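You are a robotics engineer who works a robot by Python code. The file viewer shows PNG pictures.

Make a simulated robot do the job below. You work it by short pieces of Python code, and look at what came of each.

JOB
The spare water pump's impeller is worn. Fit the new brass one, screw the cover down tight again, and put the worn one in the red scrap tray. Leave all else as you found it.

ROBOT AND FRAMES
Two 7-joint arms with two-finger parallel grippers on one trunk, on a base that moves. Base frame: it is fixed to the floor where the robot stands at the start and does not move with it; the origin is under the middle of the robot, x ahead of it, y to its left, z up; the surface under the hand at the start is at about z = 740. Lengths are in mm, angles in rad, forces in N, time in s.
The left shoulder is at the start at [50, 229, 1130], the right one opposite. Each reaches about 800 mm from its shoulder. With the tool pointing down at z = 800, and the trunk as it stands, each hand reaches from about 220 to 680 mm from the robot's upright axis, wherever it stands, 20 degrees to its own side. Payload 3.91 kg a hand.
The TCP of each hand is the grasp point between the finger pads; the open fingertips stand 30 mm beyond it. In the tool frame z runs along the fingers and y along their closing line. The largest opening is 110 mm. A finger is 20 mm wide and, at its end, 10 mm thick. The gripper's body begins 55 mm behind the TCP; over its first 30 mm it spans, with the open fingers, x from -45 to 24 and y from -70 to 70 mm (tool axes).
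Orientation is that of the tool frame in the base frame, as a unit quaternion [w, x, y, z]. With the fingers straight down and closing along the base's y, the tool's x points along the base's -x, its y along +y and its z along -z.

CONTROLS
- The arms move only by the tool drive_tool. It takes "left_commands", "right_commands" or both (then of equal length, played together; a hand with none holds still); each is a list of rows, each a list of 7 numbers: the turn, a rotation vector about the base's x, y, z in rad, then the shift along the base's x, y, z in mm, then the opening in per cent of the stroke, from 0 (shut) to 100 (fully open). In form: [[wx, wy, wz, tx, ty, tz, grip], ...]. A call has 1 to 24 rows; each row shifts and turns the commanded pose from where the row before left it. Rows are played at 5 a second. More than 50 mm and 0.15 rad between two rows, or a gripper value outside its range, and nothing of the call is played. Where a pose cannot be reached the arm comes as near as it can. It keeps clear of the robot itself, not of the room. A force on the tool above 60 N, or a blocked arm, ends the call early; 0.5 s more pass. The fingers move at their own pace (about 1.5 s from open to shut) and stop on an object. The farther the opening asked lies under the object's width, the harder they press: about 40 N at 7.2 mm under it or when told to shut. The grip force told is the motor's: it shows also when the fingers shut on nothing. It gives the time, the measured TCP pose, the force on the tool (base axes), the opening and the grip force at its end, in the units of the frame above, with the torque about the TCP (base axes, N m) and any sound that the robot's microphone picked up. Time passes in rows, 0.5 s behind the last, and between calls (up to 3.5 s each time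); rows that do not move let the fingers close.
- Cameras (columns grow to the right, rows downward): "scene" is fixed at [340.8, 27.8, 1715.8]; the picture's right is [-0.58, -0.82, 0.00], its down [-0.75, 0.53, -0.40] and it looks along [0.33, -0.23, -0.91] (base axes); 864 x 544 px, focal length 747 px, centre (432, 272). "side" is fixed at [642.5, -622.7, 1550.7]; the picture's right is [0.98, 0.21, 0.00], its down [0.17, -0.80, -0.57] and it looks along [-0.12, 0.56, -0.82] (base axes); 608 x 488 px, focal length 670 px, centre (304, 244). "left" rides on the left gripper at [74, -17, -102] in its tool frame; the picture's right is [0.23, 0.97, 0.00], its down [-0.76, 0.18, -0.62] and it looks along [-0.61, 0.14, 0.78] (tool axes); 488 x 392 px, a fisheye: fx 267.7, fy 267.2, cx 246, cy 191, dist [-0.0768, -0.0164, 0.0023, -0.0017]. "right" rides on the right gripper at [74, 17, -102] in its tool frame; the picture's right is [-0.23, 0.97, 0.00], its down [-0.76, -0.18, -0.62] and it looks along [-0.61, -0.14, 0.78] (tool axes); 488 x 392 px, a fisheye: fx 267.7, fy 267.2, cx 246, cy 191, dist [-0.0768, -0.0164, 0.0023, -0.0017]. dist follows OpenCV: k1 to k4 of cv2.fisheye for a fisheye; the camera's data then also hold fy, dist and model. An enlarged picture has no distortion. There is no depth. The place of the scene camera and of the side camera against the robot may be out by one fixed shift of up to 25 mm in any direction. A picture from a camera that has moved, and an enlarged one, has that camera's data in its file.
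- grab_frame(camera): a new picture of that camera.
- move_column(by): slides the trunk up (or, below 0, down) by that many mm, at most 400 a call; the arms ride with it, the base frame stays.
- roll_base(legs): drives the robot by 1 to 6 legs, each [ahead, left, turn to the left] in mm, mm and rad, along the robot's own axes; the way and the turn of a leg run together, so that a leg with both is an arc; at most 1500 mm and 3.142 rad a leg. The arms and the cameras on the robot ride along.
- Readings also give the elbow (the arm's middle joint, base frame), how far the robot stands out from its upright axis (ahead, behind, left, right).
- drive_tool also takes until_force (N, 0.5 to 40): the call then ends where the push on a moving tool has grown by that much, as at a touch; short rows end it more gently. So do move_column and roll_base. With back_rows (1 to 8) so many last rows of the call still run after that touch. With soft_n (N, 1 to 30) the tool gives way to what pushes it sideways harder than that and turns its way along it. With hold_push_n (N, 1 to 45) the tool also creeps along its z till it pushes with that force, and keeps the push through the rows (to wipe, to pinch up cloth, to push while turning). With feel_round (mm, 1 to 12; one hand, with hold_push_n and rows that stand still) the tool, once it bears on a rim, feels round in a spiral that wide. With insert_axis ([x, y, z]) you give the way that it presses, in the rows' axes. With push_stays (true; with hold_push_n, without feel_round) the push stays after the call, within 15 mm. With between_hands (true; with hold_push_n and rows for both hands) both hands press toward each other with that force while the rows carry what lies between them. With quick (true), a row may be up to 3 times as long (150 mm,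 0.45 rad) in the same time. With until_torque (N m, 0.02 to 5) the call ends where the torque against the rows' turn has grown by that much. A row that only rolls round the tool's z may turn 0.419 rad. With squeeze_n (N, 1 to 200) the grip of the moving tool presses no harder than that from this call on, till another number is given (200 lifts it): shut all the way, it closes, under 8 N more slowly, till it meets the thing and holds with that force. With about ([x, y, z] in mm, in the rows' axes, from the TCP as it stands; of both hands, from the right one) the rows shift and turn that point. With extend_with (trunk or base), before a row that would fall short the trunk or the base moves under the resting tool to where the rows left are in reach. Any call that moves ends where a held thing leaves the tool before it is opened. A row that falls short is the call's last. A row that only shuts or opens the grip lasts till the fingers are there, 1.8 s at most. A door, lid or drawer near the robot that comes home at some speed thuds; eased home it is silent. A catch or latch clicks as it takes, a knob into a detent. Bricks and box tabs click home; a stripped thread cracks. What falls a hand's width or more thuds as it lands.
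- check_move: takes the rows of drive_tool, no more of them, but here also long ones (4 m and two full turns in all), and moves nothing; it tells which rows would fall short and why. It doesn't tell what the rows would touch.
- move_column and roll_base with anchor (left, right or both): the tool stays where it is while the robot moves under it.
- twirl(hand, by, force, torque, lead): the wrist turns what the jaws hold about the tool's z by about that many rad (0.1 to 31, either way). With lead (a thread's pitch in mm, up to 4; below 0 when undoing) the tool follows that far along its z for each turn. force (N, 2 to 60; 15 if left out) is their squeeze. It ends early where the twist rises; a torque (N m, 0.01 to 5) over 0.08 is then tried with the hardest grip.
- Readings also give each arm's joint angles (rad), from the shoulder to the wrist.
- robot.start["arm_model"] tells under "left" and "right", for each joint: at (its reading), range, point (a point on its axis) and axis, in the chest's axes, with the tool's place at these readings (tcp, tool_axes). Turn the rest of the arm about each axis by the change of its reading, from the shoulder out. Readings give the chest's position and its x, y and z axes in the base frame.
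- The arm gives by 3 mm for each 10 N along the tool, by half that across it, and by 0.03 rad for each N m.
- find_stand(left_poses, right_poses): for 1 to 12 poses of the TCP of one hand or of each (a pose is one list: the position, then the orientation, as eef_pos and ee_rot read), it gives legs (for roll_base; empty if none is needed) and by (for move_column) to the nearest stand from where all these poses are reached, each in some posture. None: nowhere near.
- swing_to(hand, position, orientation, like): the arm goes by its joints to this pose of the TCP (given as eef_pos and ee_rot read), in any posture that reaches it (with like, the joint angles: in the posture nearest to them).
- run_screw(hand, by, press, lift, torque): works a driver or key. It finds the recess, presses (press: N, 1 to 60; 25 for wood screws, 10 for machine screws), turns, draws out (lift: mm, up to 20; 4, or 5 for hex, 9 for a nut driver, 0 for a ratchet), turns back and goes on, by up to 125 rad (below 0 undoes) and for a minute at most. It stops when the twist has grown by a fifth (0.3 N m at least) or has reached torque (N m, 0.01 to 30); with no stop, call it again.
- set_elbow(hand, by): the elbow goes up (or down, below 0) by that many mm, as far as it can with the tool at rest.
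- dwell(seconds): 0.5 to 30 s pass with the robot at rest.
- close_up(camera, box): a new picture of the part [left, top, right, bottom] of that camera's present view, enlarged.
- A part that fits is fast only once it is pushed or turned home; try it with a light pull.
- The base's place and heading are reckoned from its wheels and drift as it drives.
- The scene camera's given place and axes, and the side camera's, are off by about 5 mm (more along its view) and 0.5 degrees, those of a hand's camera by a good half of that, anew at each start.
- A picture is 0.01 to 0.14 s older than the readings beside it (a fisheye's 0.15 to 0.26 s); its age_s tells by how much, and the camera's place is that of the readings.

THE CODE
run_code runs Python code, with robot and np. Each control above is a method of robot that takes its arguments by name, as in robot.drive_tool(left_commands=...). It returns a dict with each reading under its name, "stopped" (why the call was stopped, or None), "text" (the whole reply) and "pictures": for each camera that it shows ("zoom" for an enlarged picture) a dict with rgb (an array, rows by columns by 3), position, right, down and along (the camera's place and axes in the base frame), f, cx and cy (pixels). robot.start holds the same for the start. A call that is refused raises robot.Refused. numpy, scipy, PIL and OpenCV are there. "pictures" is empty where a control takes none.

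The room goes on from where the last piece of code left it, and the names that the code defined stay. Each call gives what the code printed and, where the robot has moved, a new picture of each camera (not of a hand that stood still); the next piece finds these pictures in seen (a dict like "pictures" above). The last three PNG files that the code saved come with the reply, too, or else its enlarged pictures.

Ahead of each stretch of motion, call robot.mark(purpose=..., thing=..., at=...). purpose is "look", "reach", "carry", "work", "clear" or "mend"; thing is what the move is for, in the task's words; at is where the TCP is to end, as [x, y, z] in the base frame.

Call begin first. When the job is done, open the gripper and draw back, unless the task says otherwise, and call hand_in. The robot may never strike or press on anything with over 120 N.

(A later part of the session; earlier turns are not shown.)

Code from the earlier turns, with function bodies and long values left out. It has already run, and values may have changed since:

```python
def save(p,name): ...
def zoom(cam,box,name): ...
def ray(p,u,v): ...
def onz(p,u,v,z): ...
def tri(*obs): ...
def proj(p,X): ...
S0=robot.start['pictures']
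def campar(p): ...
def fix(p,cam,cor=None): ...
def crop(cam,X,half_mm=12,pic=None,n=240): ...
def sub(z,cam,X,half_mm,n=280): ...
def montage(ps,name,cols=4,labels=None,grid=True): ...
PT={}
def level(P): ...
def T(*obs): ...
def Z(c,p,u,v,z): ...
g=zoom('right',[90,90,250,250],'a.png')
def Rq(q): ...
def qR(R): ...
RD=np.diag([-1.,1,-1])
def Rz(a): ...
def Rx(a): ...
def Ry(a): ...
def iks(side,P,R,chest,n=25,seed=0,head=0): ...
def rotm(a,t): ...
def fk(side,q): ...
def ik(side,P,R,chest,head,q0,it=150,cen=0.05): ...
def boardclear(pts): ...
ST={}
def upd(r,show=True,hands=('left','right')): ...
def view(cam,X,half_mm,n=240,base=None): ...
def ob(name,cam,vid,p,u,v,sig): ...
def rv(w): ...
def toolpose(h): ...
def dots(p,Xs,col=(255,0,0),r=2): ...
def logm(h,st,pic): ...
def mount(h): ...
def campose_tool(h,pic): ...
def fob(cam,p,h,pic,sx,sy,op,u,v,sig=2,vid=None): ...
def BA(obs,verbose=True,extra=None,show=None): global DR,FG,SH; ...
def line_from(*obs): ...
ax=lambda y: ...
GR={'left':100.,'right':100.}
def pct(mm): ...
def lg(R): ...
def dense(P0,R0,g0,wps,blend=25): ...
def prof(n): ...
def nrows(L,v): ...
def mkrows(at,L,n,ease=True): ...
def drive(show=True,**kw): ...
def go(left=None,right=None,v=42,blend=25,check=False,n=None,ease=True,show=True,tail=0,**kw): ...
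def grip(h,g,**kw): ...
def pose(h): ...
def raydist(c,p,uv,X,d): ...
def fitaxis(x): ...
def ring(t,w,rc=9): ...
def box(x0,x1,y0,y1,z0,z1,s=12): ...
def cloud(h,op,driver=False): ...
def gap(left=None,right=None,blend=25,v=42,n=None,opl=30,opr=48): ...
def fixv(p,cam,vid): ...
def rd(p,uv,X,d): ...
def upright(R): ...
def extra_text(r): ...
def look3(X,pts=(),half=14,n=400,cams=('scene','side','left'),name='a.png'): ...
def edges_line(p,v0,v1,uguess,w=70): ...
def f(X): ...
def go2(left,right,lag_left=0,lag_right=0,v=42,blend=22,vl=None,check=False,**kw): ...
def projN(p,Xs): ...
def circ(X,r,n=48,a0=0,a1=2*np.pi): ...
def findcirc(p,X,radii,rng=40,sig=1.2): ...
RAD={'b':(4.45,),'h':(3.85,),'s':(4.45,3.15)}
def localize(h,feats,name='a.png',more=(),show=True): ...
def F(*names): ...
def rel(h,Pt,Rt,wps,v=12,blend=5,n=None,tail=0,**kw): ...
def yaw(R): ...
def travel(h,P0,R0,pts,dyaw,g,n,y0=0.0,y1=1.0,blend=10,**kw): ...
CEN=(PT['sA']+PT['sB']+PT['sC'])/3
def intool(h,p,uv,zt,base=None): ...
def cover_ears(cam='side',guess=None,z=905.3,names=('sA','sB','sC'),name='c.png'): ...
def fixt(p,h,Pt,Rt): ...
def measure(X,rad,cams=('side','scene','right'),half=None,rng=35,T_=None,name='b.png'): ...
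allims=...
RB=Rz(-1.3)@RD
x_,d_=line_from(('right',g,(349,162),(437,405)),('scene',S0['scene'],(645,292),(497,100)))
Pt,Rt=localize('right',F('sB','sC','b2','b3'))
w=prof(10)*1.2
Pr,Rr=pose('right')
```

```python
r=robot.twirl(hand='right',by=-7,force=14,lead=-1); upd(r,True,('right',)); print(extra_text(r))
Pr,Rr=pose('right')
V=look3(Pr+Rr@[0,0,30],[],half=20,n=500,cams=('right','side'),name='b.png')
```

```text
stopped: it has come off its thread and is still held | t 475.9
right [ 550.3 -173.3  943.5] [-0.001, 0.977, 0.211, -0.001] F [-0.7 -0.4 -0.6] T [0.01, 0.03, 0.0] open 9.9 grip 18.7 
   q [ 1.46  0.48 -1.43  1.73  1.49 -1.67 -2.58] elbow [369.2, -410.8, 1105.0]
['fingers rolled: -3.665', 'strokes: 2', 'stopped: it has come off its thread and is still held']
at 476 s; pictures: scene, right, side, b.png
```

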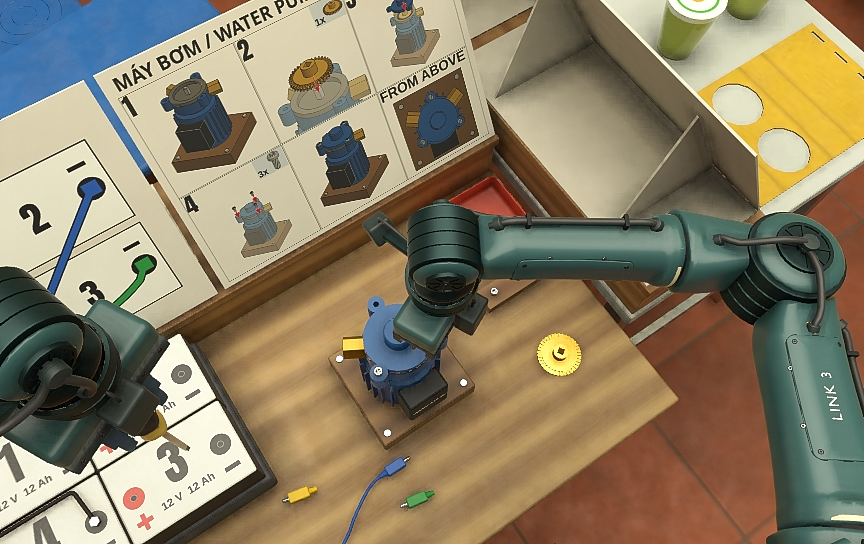

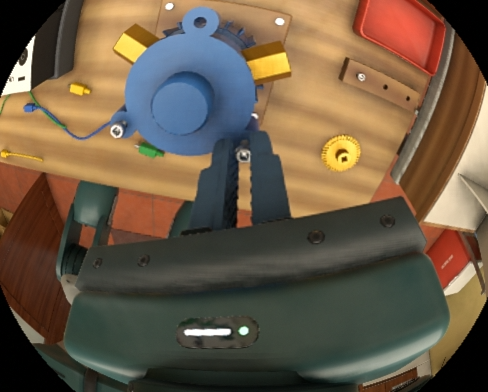

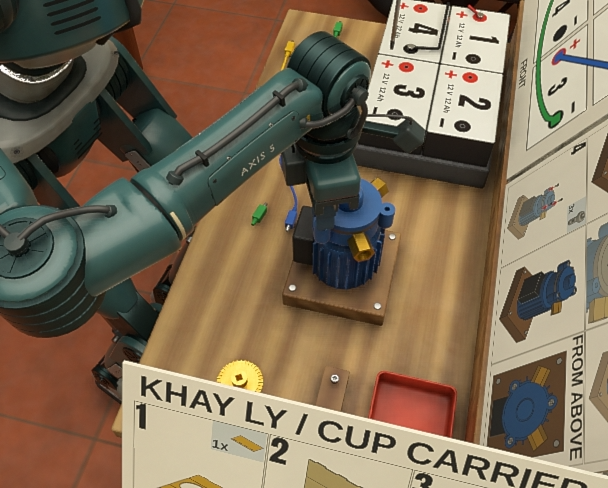

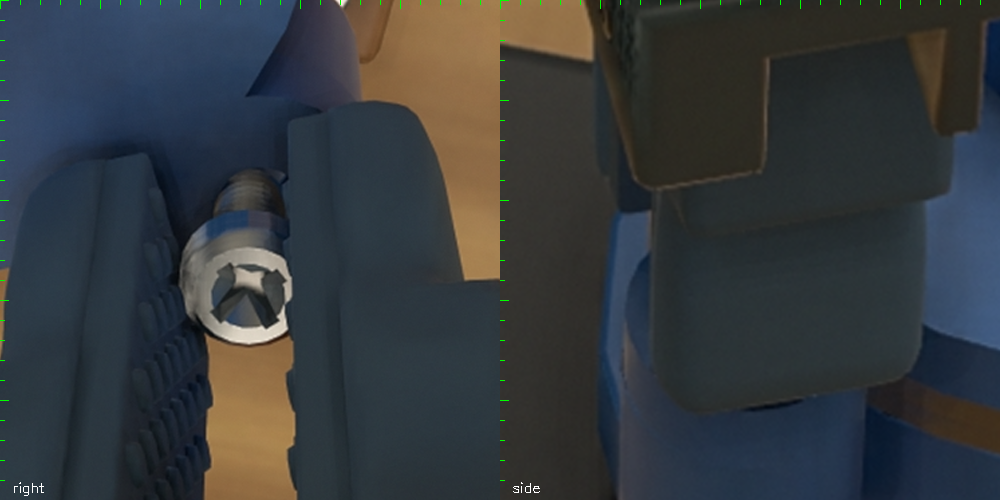

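```python
GR['right']=0
RH2=Rz(np.pi-0.08)@RD
robot.mark(purpose='carry',thing='cover screw',at=[593.3,-344,788.5])
w=[(Pr+[0,0,24],None,0),([590,-325,945],RH2,0),([593.3,-342,850],RH2,0),([593.3,-344,812],RH2,0)]
go(right=w,check=True)
r=go(right=w,blend=45,v=38)
Pt,Rt=localize('right',F('h3','b4','b2'))
V=look3(Pt+Rt@[0,0,38],[],half=22,n=500,cams=('right',),name='b.png')
zz=zoom('scene',[450,170,640,330],'c.png')
```

```text
10 rows: every row is in reach
stopped: None | t 478.7
right [ 593.7 -343.4  812.8] [0.0, 0.999, -0.037, -0.003] F [0.4 0.  0.7] T [0.04, 0.02, 0.02] open 9.9 grip 19.0 
   q [ 1.25  0.67 -1.47  1.36  1.35 -1.43 -2.63] elbow [316.5, -451.1, 1053.3]
  >> ["right joints allow a turn about the tool's z of: [5.76, -0.349]"]
true [ 593.23 -343.88  812.45] z [  -1.33   -4.34 -999.99] minus reading [-0.04  0.44 -0.52] rot [-1.06 -3.69 -5.31] sd [0.39 0.34 0.52] 
 res mm [0.16, -0.08, 0.15, 0.81, -1.6, -0.29]
at 479 s; pictures: scene, right, side, a.png, b.png, c.png
```

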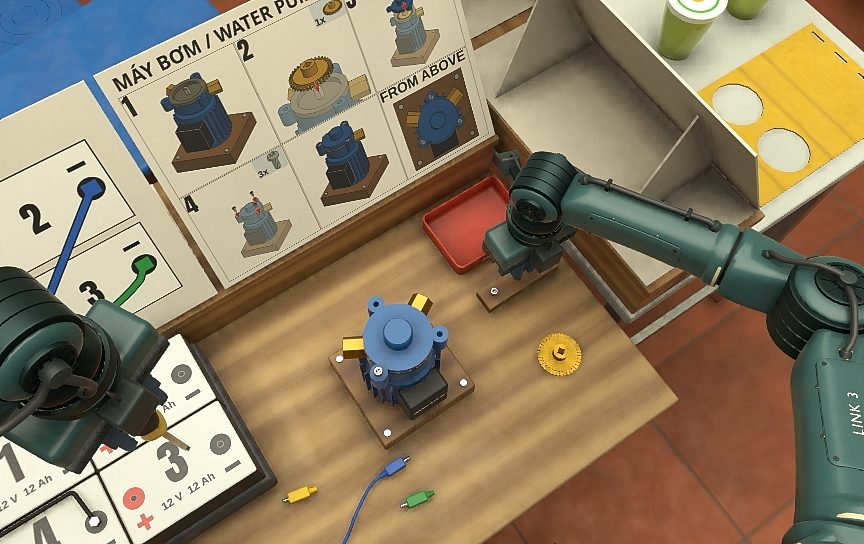

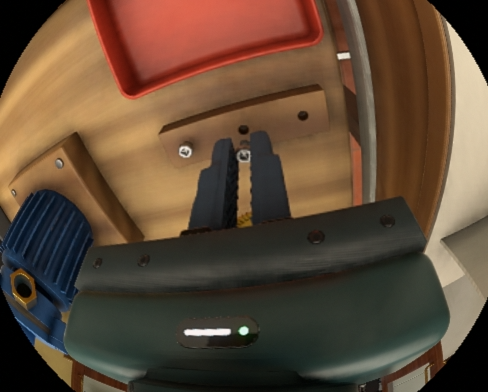

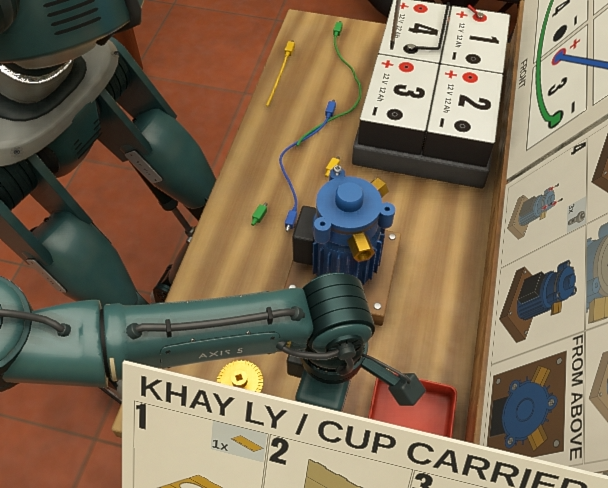

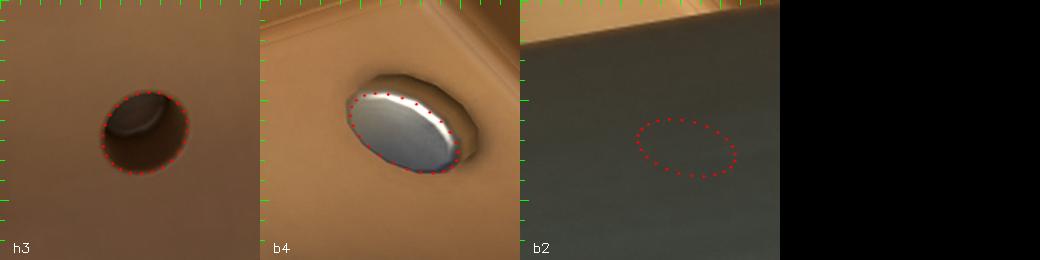

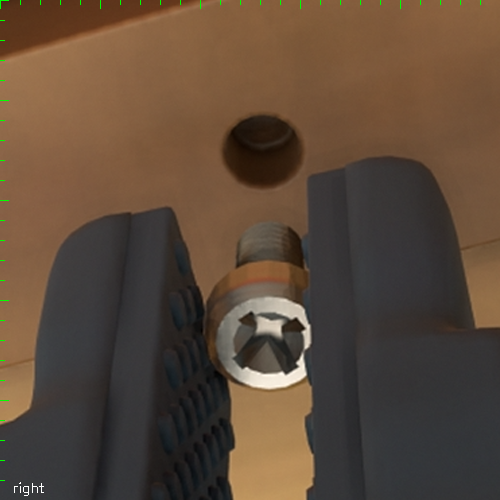

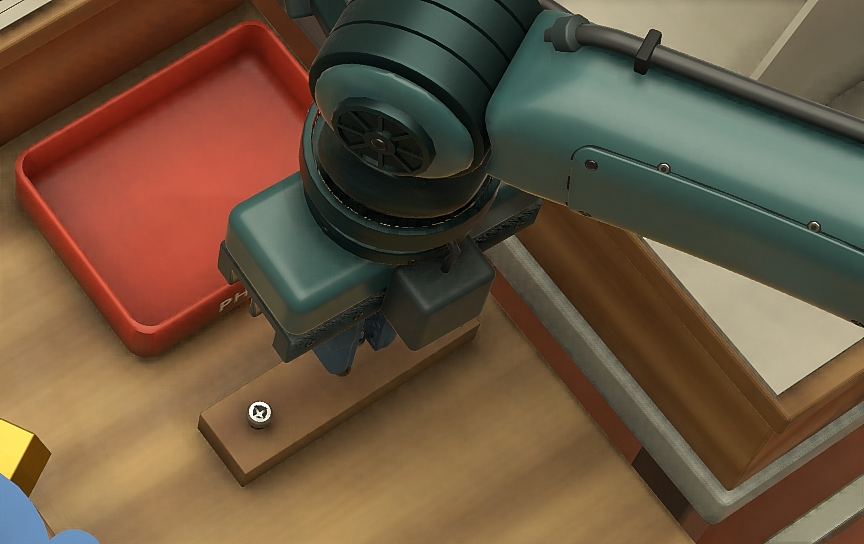

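```python
Pt,Rt=localize('right',F('h3','b4','h2')+[('sAb',PT['h1']+[0,0,9.3],RAD['s'])])
rp=fixt(seen['right'],'right',Pt,Rt)
for uv in((430,40),(438,100),(441,150),(440,190)): print(uv,onz(rp,*uv,861),onz(rp,*uv,850))
print(Z('scene',zz,600,225,861),Z('scene',zz,780,425,861),Z('scene',zz,600,225,850),Z('scene',zz,780,425,850))
print('body corners',[Pt+Rt@[x,70,-55] for x in(-45,24)])
print('head',intool('right',V['right'],(267,342),23.6),'tip edge',intool('right',V['right'],(270,222),39.6))
zr=zoom('right',[380,20,488,220],'c.png')
```

```text
true [ 593.38 -344.23  812.87] z [  -4.78   -1.95 -999.99] minus reading [ 0.1   0.09 -0.1 ] rot [ 1.35 -0.22 -0.86] sd [0.3 0.2 0.4] 
 res mm [-0.09, -0.03, -0.03, -0.06, 0.02, -0.08, 0.07, 0.18]
(430, 40) [ 658.47 -418.17  861.  ] [ 656.41 -427.23  850.  ]
(438, 100) [ 639.13 -418.97  861.  ] [ 633.49 -428.18  850.  ]
(441, 150) [ 620.46 -421.54  861.  ] [ 611.38 -431.23  850.  ]
(440, 190) [ 601.61 -424.56  861.  ] [ 589.04 -434.8   850.  ]
[ 554.14 -420.39  861.  ] [ 454.98 -420.96  861.  ] [ 557.01 -425.89  850.  ] [ 456.56 -426.47  850.  ]
body corners [array([ 543.44, -410.49,  868.24]), array([ 612.24, -415.74,  867.92])]
head [-0.16  0.09 23.6 ] tip edge [ 2.2   0.88 39.6 ]
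at 479 s; pictures: a.png, c.png
```

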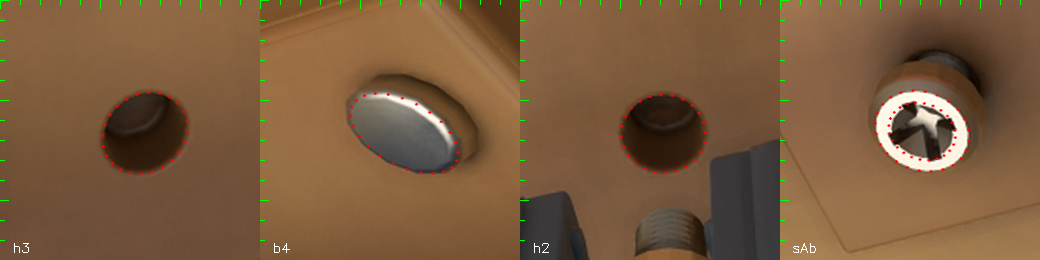

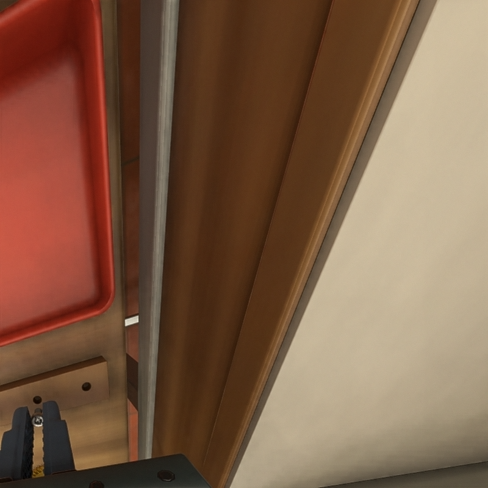

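```python
for uv in((220,281),(286,363),(533,228),(543,203),(472,255)):
    for z in(868,880): print(uv,z,Rt.T@(Z('scene',zz,*uv,z)-Pt))
print([onz(fixt(zr,'right',Pt,Rt),*uv,z) for uv in((420,0),(225,480)) for z in(861,855)])
```

```text
(220, 281) 868 [ 17.28 -57.8  -55.34]
(220, 281) 880 [ 12.9  -61.61 -67.33]
(286, 363) 868 [-22.52 -55.04 -55.15]
(286, 363) 880 [-26.34 -58.89 -67.15]
(533, 228) 868 [-23.92  53.59 -54.9 ]
(533, 228) 880 [-27.71  48.19 -66.89]
(543, 203) 868 [-17.35  62.86 -54.91]
(543, 203) 880 [-21.24  57.32 -66.9 ]
(472, 255) 868 [-21.44  27.75 -54.97]
(472, 255) 880 [-25.27  22.71 -66.96]
[array([ 681.68, -427.07,  861.  ]), array([ 682.9 , -432.91,  855.  ]), array([ 583.59, -423.63,  861.  ]), array([ 574.91, -429.12,  855.  ])]
at 479 s; pictures: none, as the robot has not moved
```

```python
SC=np.array([-0.25,0.25,0]); Ru=upright(Rt)
t0=np.array([*PT['h2'][:2],797.0])-Ru@SC
d=t0-Pt; w=lg(Ru@Rt.T)
rows=[[*(w/4),*(d/4),0]]*4+[[0,0,0,0,0,-1.3,0]]*8
r=drive(right_commands=[list(map(float,x)) for x in rows],until_force=2.5)
Pt,Rt=localize('right',F('h3','b4')+[('sAb',PT['h1']+[0,0,9.3],RAD['s'])]); print(Pt+Rt@[-.25,.25,39.6]-PT['h2'])
V=look3(Pt+Rt@[0,0,32],[],half=18,n=500,cams=('right','scene'),name='b.png')
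```

```text
stopped: stopped in row 12 (right hand): the force on the tool changed by as much as was asked; the commanded pose now lies on the row's line, as far along as the tool got | t 481.8
right [ 594.4 -341.9  786.8] [-0.003, 0.999, -0.038, 0.0] F [-0.2 -1.3 -0.4] T [0.0, 0.05, 0.03] open 9.9 grip 19.2 
   q [ 1.23  0.66 -1.5   1.32  1.35 -1.36 -2.64] elbow [320.2, -448.5, 1044.6]
  >> ["right joints allow a turn about the tool's z of: [5.76, -0.349]", "stopped in row 12 (right hand): the force on the tool changed by as much as was asked; the commanded pose now lies on the row's line, as far along as the tool got"]
true [ 593.56 -342.61  787.34] z [   1.82    4.95 -999.99] minus reading [-0.59 -0.18 -0.06] rot [ 0.07  0.38 -0.13] sd [0.25 0.18 0.36] 
 res mm [-0.06, -0.07, -0.01, -0.06, 0.06, 0.14]
[ 0.08  1.31 -6.84]
at 482 s; pictures: scene, right, side, a.png, b.png
```

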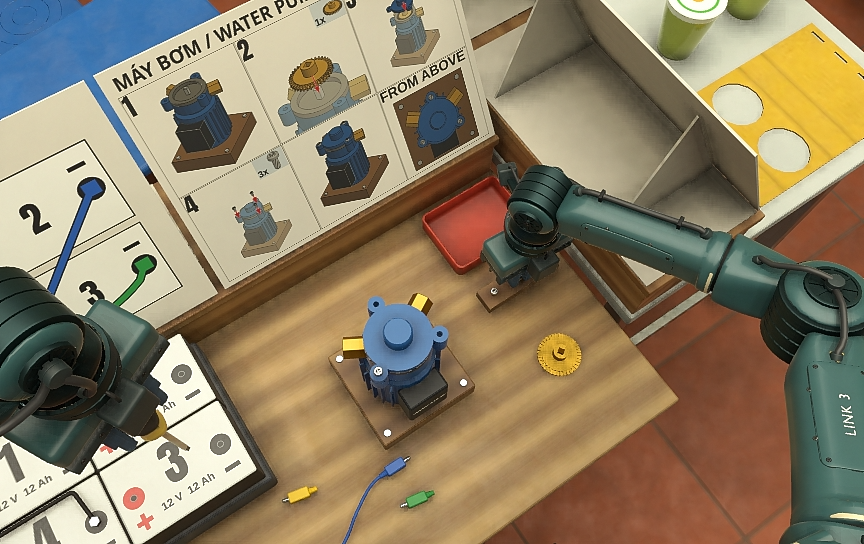

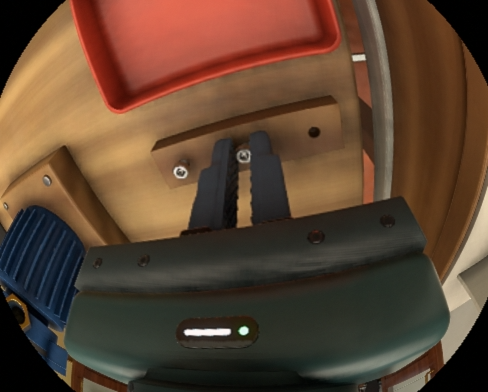

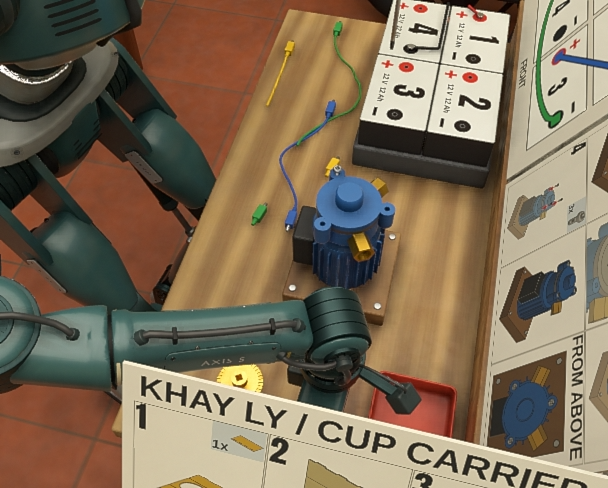

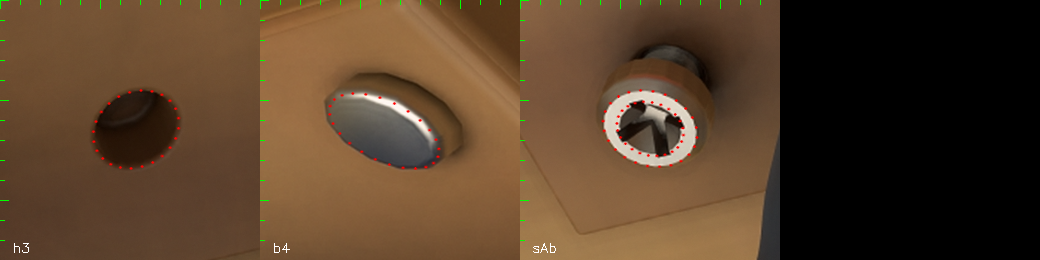

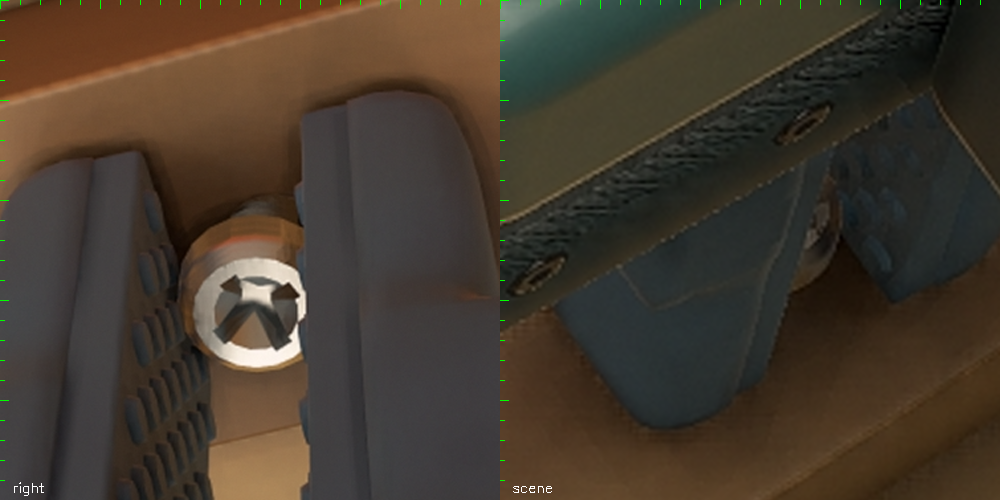

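```python
robot.mark(purpose='clear',thing='cover screw',at=[593.3,-344,850])
r=grip('right',pct(19),show=False)
robot.mark(purpose='mend',thing='cover screw',at=[551.5,-91.5,937.6])
r=travel('right',Pt,Rt,[[593.3,-342,860],[588,-285,972],[551.5,-97,972],[551.5,-91.5,951]],0.06-(yaw(Rt)%(2*np.pi)),pct(19),17,0.28,0.95,blend=35)
PT['sAb']=PT['h1']+[0,0,9.3]; PT['sBb']=PT['h2']+[0,0,9.3]
Pt,Rt=localize('right',F('sC','b2','b3','h3','sAb'))
o,ims=measure(PT['sBb'],RAD['s'],('scene','right'),T_=(Pt,Rt)); X,e=tri(*o); print('B in block',X-PT['h2'],e); montage(ims,'b.png')
```

```text
stopped: None | t 486.2
right [551.1 -90.7 950.4] [-0.002, -0.029, 1.0, 0.0] F [-0.6 -0.3 -0.9] T [-0.02, 0.01, 0.01] open 18.6 grip 0.1 
   q [ 1.45  0.25 -1.38  1.65  1.47 -1.74  1.07] elbow [404.2, -349.7, 1093.5]
  >> ["right joints allow a turn about the tool's z of: [1.92, -4.014]"]
true [551.86 -91.92 952.32] z [ -10.09   -0.96 -999.95] minus reading [ 1.48 -0.89  1.62] rot [-0.73  3.99 -2.03] sd [0.36 0.2  0.48] 
 res mm [0.07, 0.07, -0.06, 0.06, -0.02, -0.02, 0.02, -0.04, -0.02, -0.03]
B in block [-0.72 -1.37  6.53] [1.7 1.7]
at 486 s; pictures: scene, right, side, a.png, b.png
```

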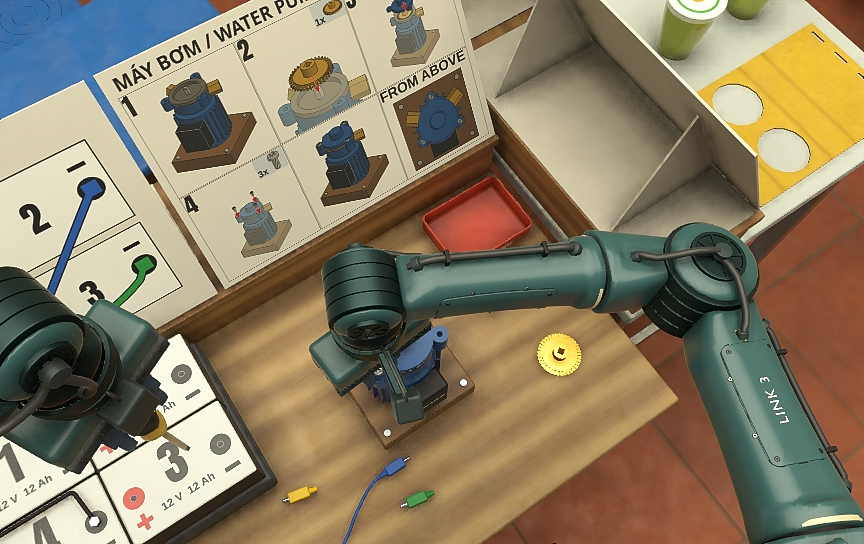

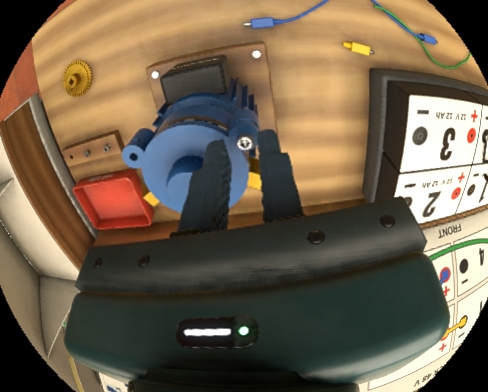

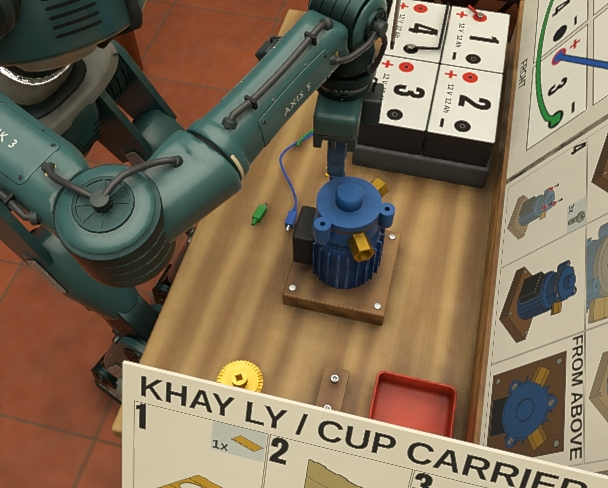

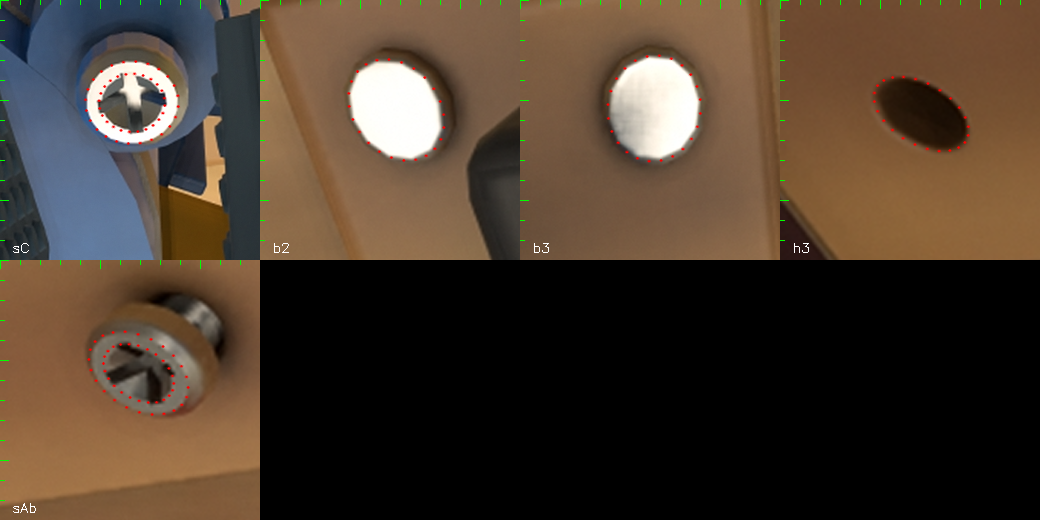

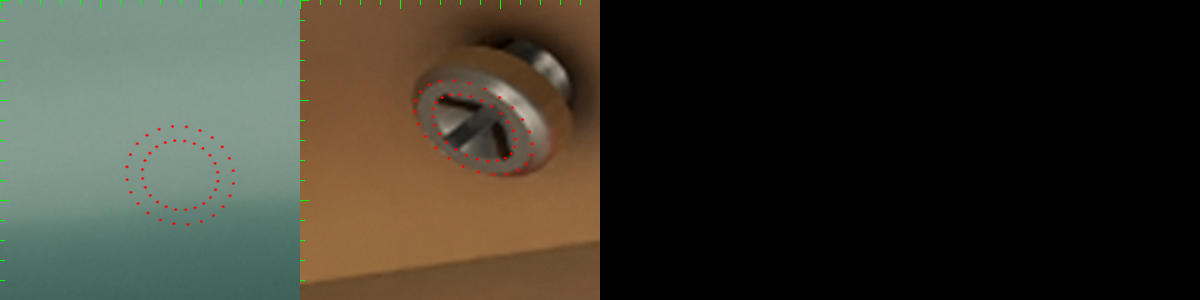

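```python
r=rel('right',Pt,Rt,[([*PT['sC'][:2],937.7],upright(Rt),pct(18))],v=8,show=False)
r=grip('right',0,squeeze_n=20,show=False)
robot.mark(purpose='work',thing='cover screw',at=[551.5,-91.5,941])
w=prof(16)*2.0
r=drive(right_commands=[[0,0,float(a),0,0,float(a)*0.5,0] for a in w])
r=drive(right_commands=[[0,0,0,0,0,s,0] for s in(0.8,0.8,0.8)]+[[0,0,0,0,0,0,0]]*3)
Pt,Rt=localize('right',F('b2','b3','b1','b4'))
V=look3(Pt+Rt@[0,0,30],[],half=25,n=500,cams=('right','left','side'),name='b.png')
```

```text
stopped: None | t 491.9
right [551.6 -91.  936.3] [0.0, 0.857, -0.516, -0.004] F [-1.6 -0.4 -2.3] T [-0.03, 0.0, -0.03] open 10.0 grip 17.7 
   q [ 1.47  0.26 -1.45  1.64  1.49 -1.67 -0.93] elbow [404.7, -352.1, 1101.0]
  >> ["right joints allow a turn about the tool's z of: [4.014, -1.92]"]
stopped: None | t 493.1
right [551.8 -91.3 938.5] [-0.001, 0.857, -0.516, -0.003] F [ 0.2 -0.4 -0.2] T [-0.03, -0.03, 0.02] open 10.0 grip 18.1 
   q [ 1.48  0.26 -1.45  1.64  1.49 -1.67 -0.93] elbow [405.0, -353.9, 1100.2]
  >> ["right joints allow a turn about the tool's z of: [4.014, -1.92]"]
true [551.32 -93.34 932.96] z [ -15.54   20.   -999.68] minus reading [-0.31 -1.7  -5.88] rot [14.76  8.87 -1.01] sd [1.13 1.5  1.47] 
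 res mm [-0.43, -0.44, 1.51, 0.94, -4.18, -1.99, 0.51, 0.32]
at 493 s; pictures: scene, right, side, a.png, b.png
```

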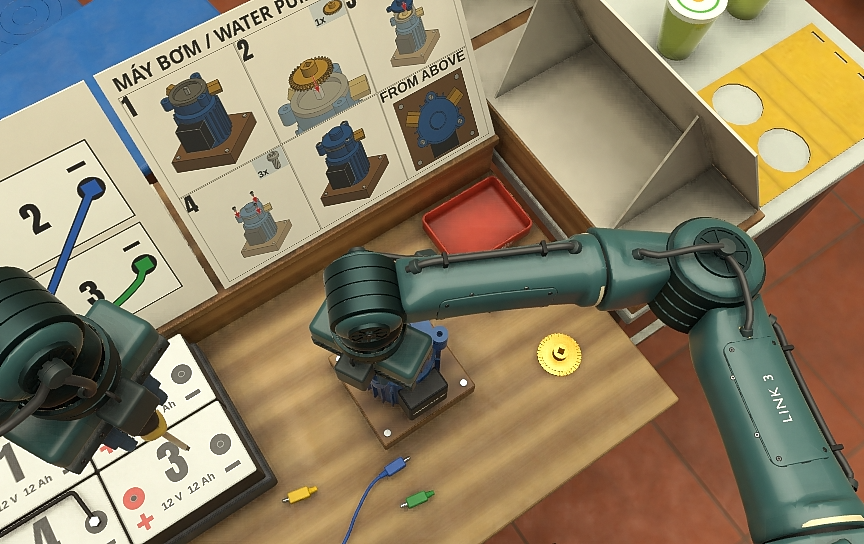

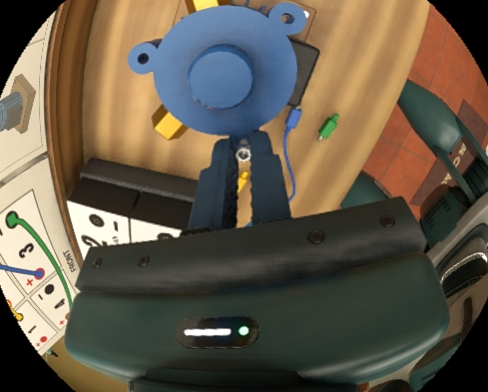

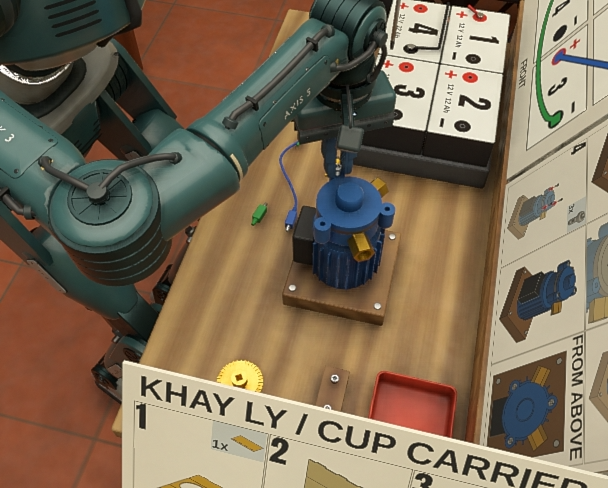

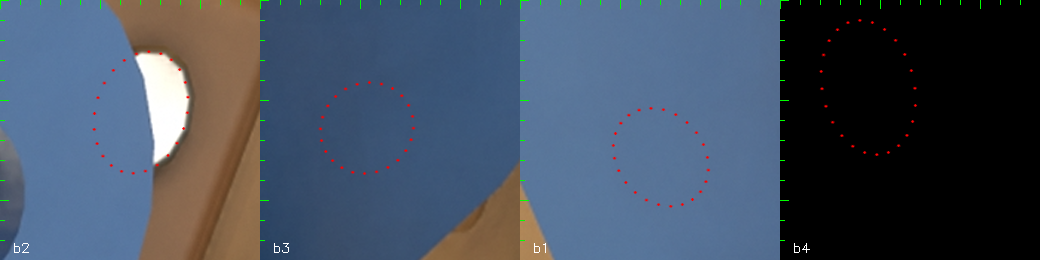

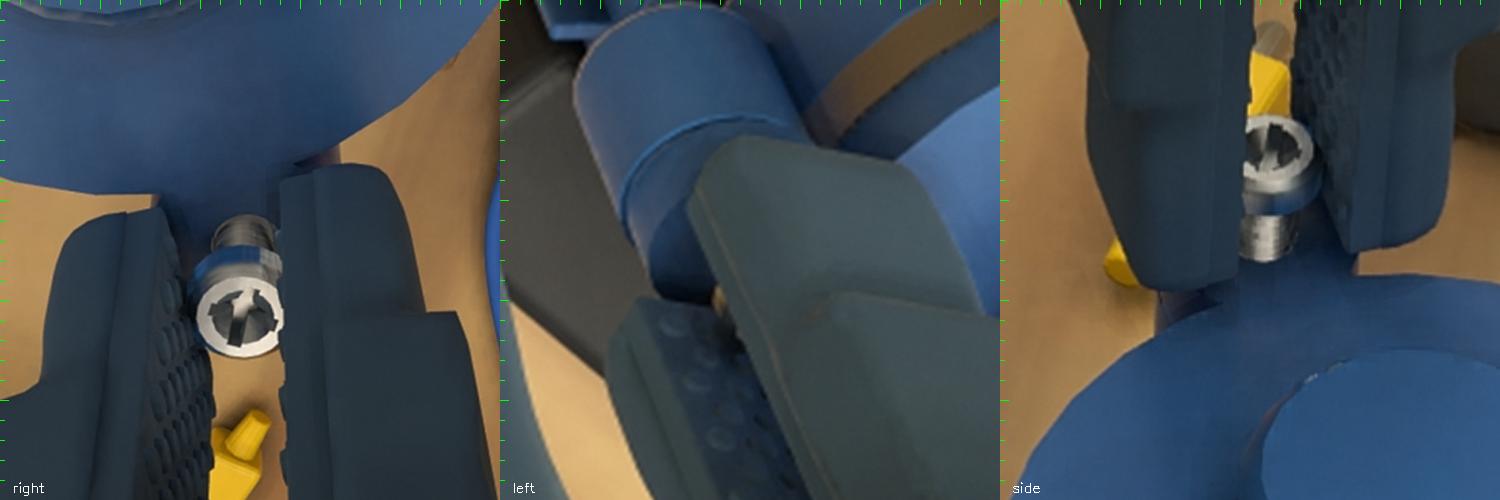

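```python
u=np.array([-0.86,-0.51,0])
robot.mark(purpose='carry',thing='cover screw',at=(np.array(ST['right_eef_pos'])+7*u).tolist())
r=drive(right_commands=[[0,0,0,*map(float,u*s),0] for s in(1.2,1.8,2,1.5,0.8)]+[[0,0,0,0,0,0,0]]*2,until_force=7)
V=look3(PT['sC']+[-4,-2,0],[PT['sC']+[0,0,-3.8]],half=25,n=500,cams=('right','left','side'),name='b.png')
ce=cover_ears('side',names=('sA','sB'),z=905.0); print({k:v-PT[k] for k,v in ce.items()})
```

```text
stopped: None | t 494.7
right [544.5 -95.1 939.2] [-0.001, 0.857, -0.516, -0.003] F [ 1.   0.  -0.7] T [0.0, -0.02, -0.04] open 10.0 grip 17.9 
   q [ 1.47  0.28 -1.45  1.68  1.49 -1.67 -0.92] elbow [402.9, -357.5, 1096.3]
  >> ["right joints allow a turn about the tool's z of: [4.014, -2.094]"]
{'sA': array([-1.74,  1.88, -3.89]), 'sB': array([ 1.3 , -3.37, -3.94])}
at 495 s; pictures: scene, right, side, b.png, c.png
```

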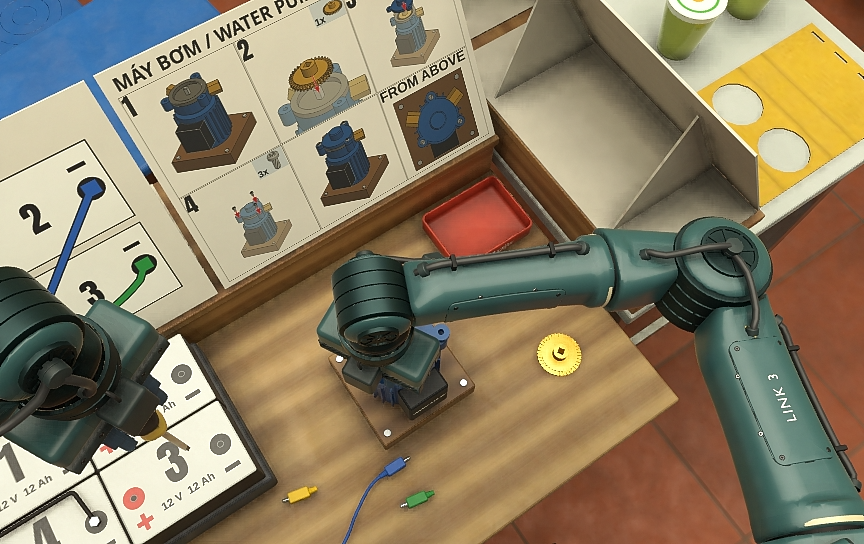

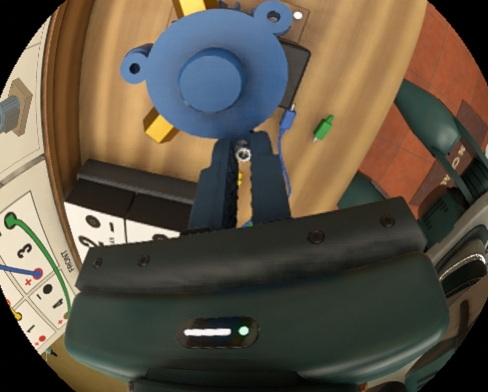

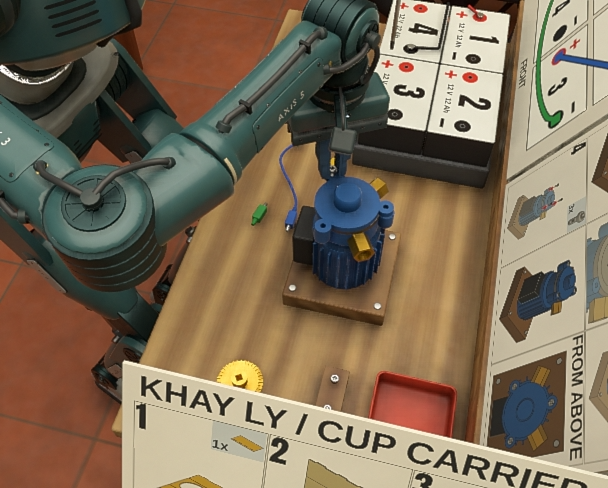

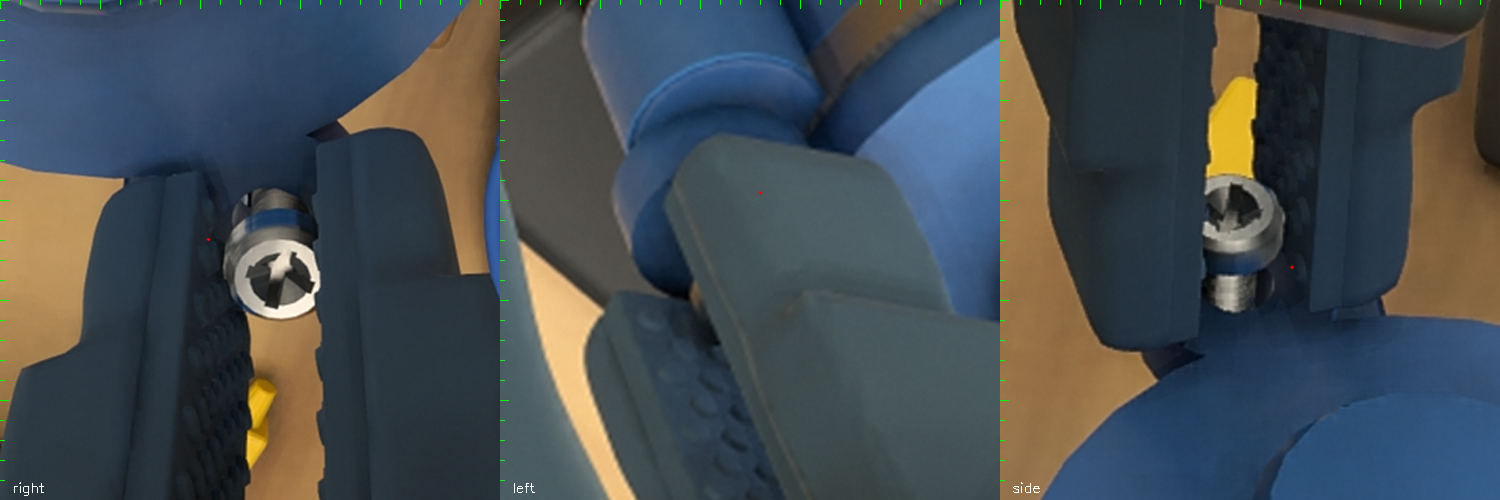

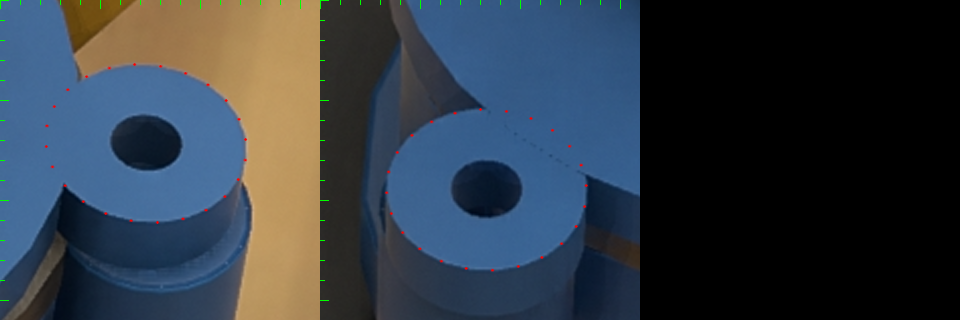

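```python
r=drive(right_commands=[[0,0,0,0.4,0.25,-1.2,0],[0,0,0,0.3,0.2,-1.0,0],[0,0,0,0,0,0,0],[0,0,0,0,0,0,pct(19)]],show=False)
Pr,Rr=pose('right')
def cover_pose(ce):
    ns=list(ce); A=np.array([PT[n][:2]-CEN[:2] for n in ns]); B=np.array([ce[n][:2] for n in ns])
    a=A-A.mean(0); b=B-B.mean(0); th=np.arctan2(np.sum(a[:,0]*b[:,1]-a[:,1]*b[:,0]),np.sum(a*b))
    return B.mean(0)-Rz(th)[:2,:2]@A.mean(0),th
cc,cth=cover_pose(ce); print(cc,np.degrees(cth))
robot.mark(purpose='reach',thing='pump cover',at=[*cc,937.2])
at,L=dense(Pr,Rr,GR['right'],[(Pr+[0,0,27],None,pct(19)),([*cc,966],None,pct(46)),([*cc,958],None,pct(46))],8); rows=mkrows(at,L,13)
w=prof(9)*(cth-yaw(Rr))
for k in range(9): rows[3+k][2]=float(w[k])
r=drive(right_commands=rows,quick=True)
Pt,Rt=localize('right',F('b2','b3','h3','sAb'))
def ears_right(Pt,Rt,cc,cth,z,names=('sA','sB','sC'),name='c.png',cams=('right',),rng=30,hole=False):
    out={};ims=[]
    for n in names:
        X=np.array([*(cc+Rz(cth)[:2,:2]@(PT[n]-CEN)[:2]),z])
        o,im=measure(X,(10.,3.5) if (n!='sC' and hole) else (10.,),cams,half=16,T_=(Pt,Rt),rng=rng); ims+=im; out[n]=np.mean([onz(*x,z) for x in o],0)
    montage(ims,name,cols=3); return out
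ce=ears_right(Pt,Rt,cc,cth,905.0,hole=True); cc,cth=cover_pose(ce); print(cc,np.degrees(cth),{k:v-PT[k] for k,v in ce.items()})
```

```text
[ 572.11 -134.4 ] 4.261920122316299
stopped: None | t 498.9
right [ 571.8 -134.2  957. ] [0.003, -0.038, 0.999, 0.0] F [ 0.3 -0.2 -0.2] T [0.02, -0.01, 0.02] open 45.9 grip 0.0 
   q [ 1.46  0.34 -1.39  1.61  1.47 -1.72  0.93] elbow [395.1, -376.8, 1107.4]
  >> ["right joints allow a turn about the tool's z of: [2.094, -3.84]"]
true [ 572.3  -134.5   958.03] z [   5.36   -0.04 -999.99] minus reading [ 0.41 -0.64  1.13] rot [-1.42 -0.54  0.98] sd [0.64 0.46 0.53] 
 res mm [-0.0, 0.02, 0.04, -0.0, 0.06, 0.05, -0.11, -0.06]
[ 572.35 -134.7 ] 4.274332048247037 {'sA': array([-1.48,  1.53, -3.89]), 'sB': array([ 1.6 , -3.76, -3.94]), 'sC': array([-4.57, -3.57, -3.96])}
at 499 s; pictures: scene, right, side, a.png, c.png
```

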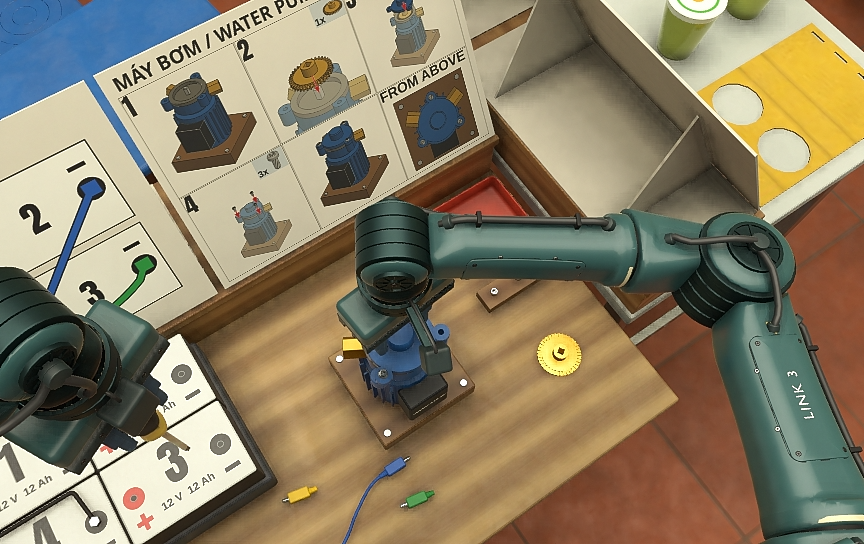

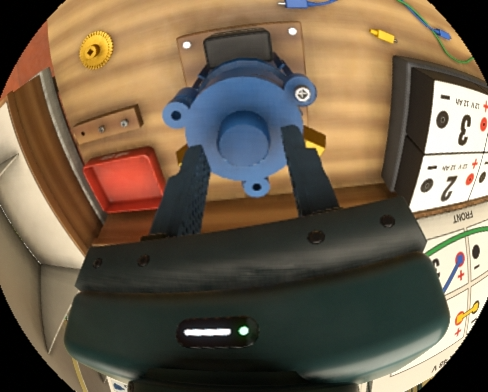

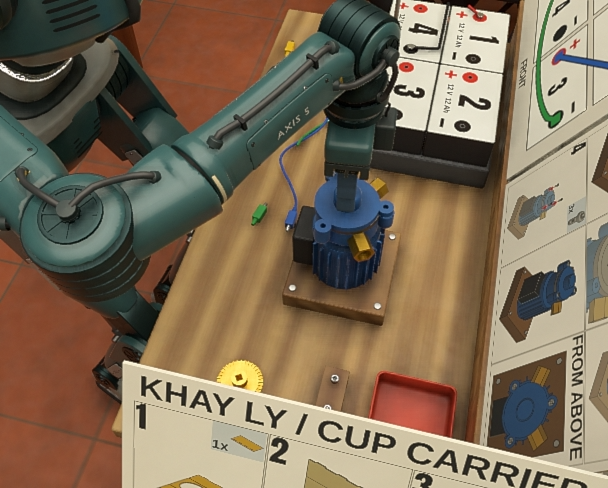

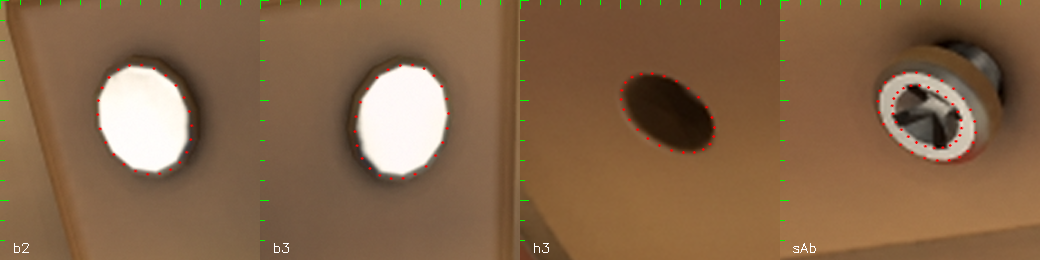

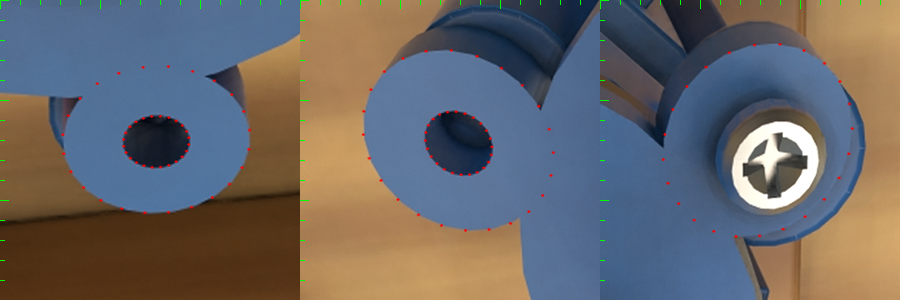

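```python
r=rel('right',Pt,Rt,[([*cc,937.0],upright(Rt),pct(42))],v=9,show=False)
r=grip('right',0,squeeze_n=200)
robot.mark(purpose='carry',thing='pump cover',at=[*cc,948])
r=drive(right_commands=[[0,0,0,0,0,s,0] for s in(1.5,2,2,2,2,1.5)]+[[0,0,0,0,0,0,0]]*3,until_force=7)
print([l for l in r['text'].split('\n') if 'right_mean' in l])
V=look3([*CEN[:2],915],[],half=65,n=600,cams=('right','side','left'),name='b.png')
```

```text
stopped: None | t 500.5
right [ 571.7 -134.3  936.7] [-0.002, -0.037, 0.999, 0.002] F [ 0.4 -0.7 -0.2] T [0.09, -0.01, 0.02] open 33.7 grip 40.2 
   q [ 1.43  0.34 -1.41  1.6   1.44 -1.69  0.92] elbow [393.3, -370.6, 1093.0]
  >> ["right joints allow a turn about the tool's z of: [2.094, -3.84]"]
stopped: None | t 502.5
right [ 571.6 -134.2  945.7] [-0.002, -0.038, 0.999, 0.002] F [ 0.   0.1 -3.9] T [0.02, 0.0, 0.02] open 33.7 grip 39.8 
   q [ 1.44  0.34 -1.4   1.6   1.45 -1.7   0.92] elbow [394.3, -373.7, 1095.5]
  >> ["right joints allow a turn about the tool's z of: [2.094, -3.84]"]
['right_mean force: [0.11, 0.01, -3.6]']
at 503 s; pictures: scene, right, side, b.png
```

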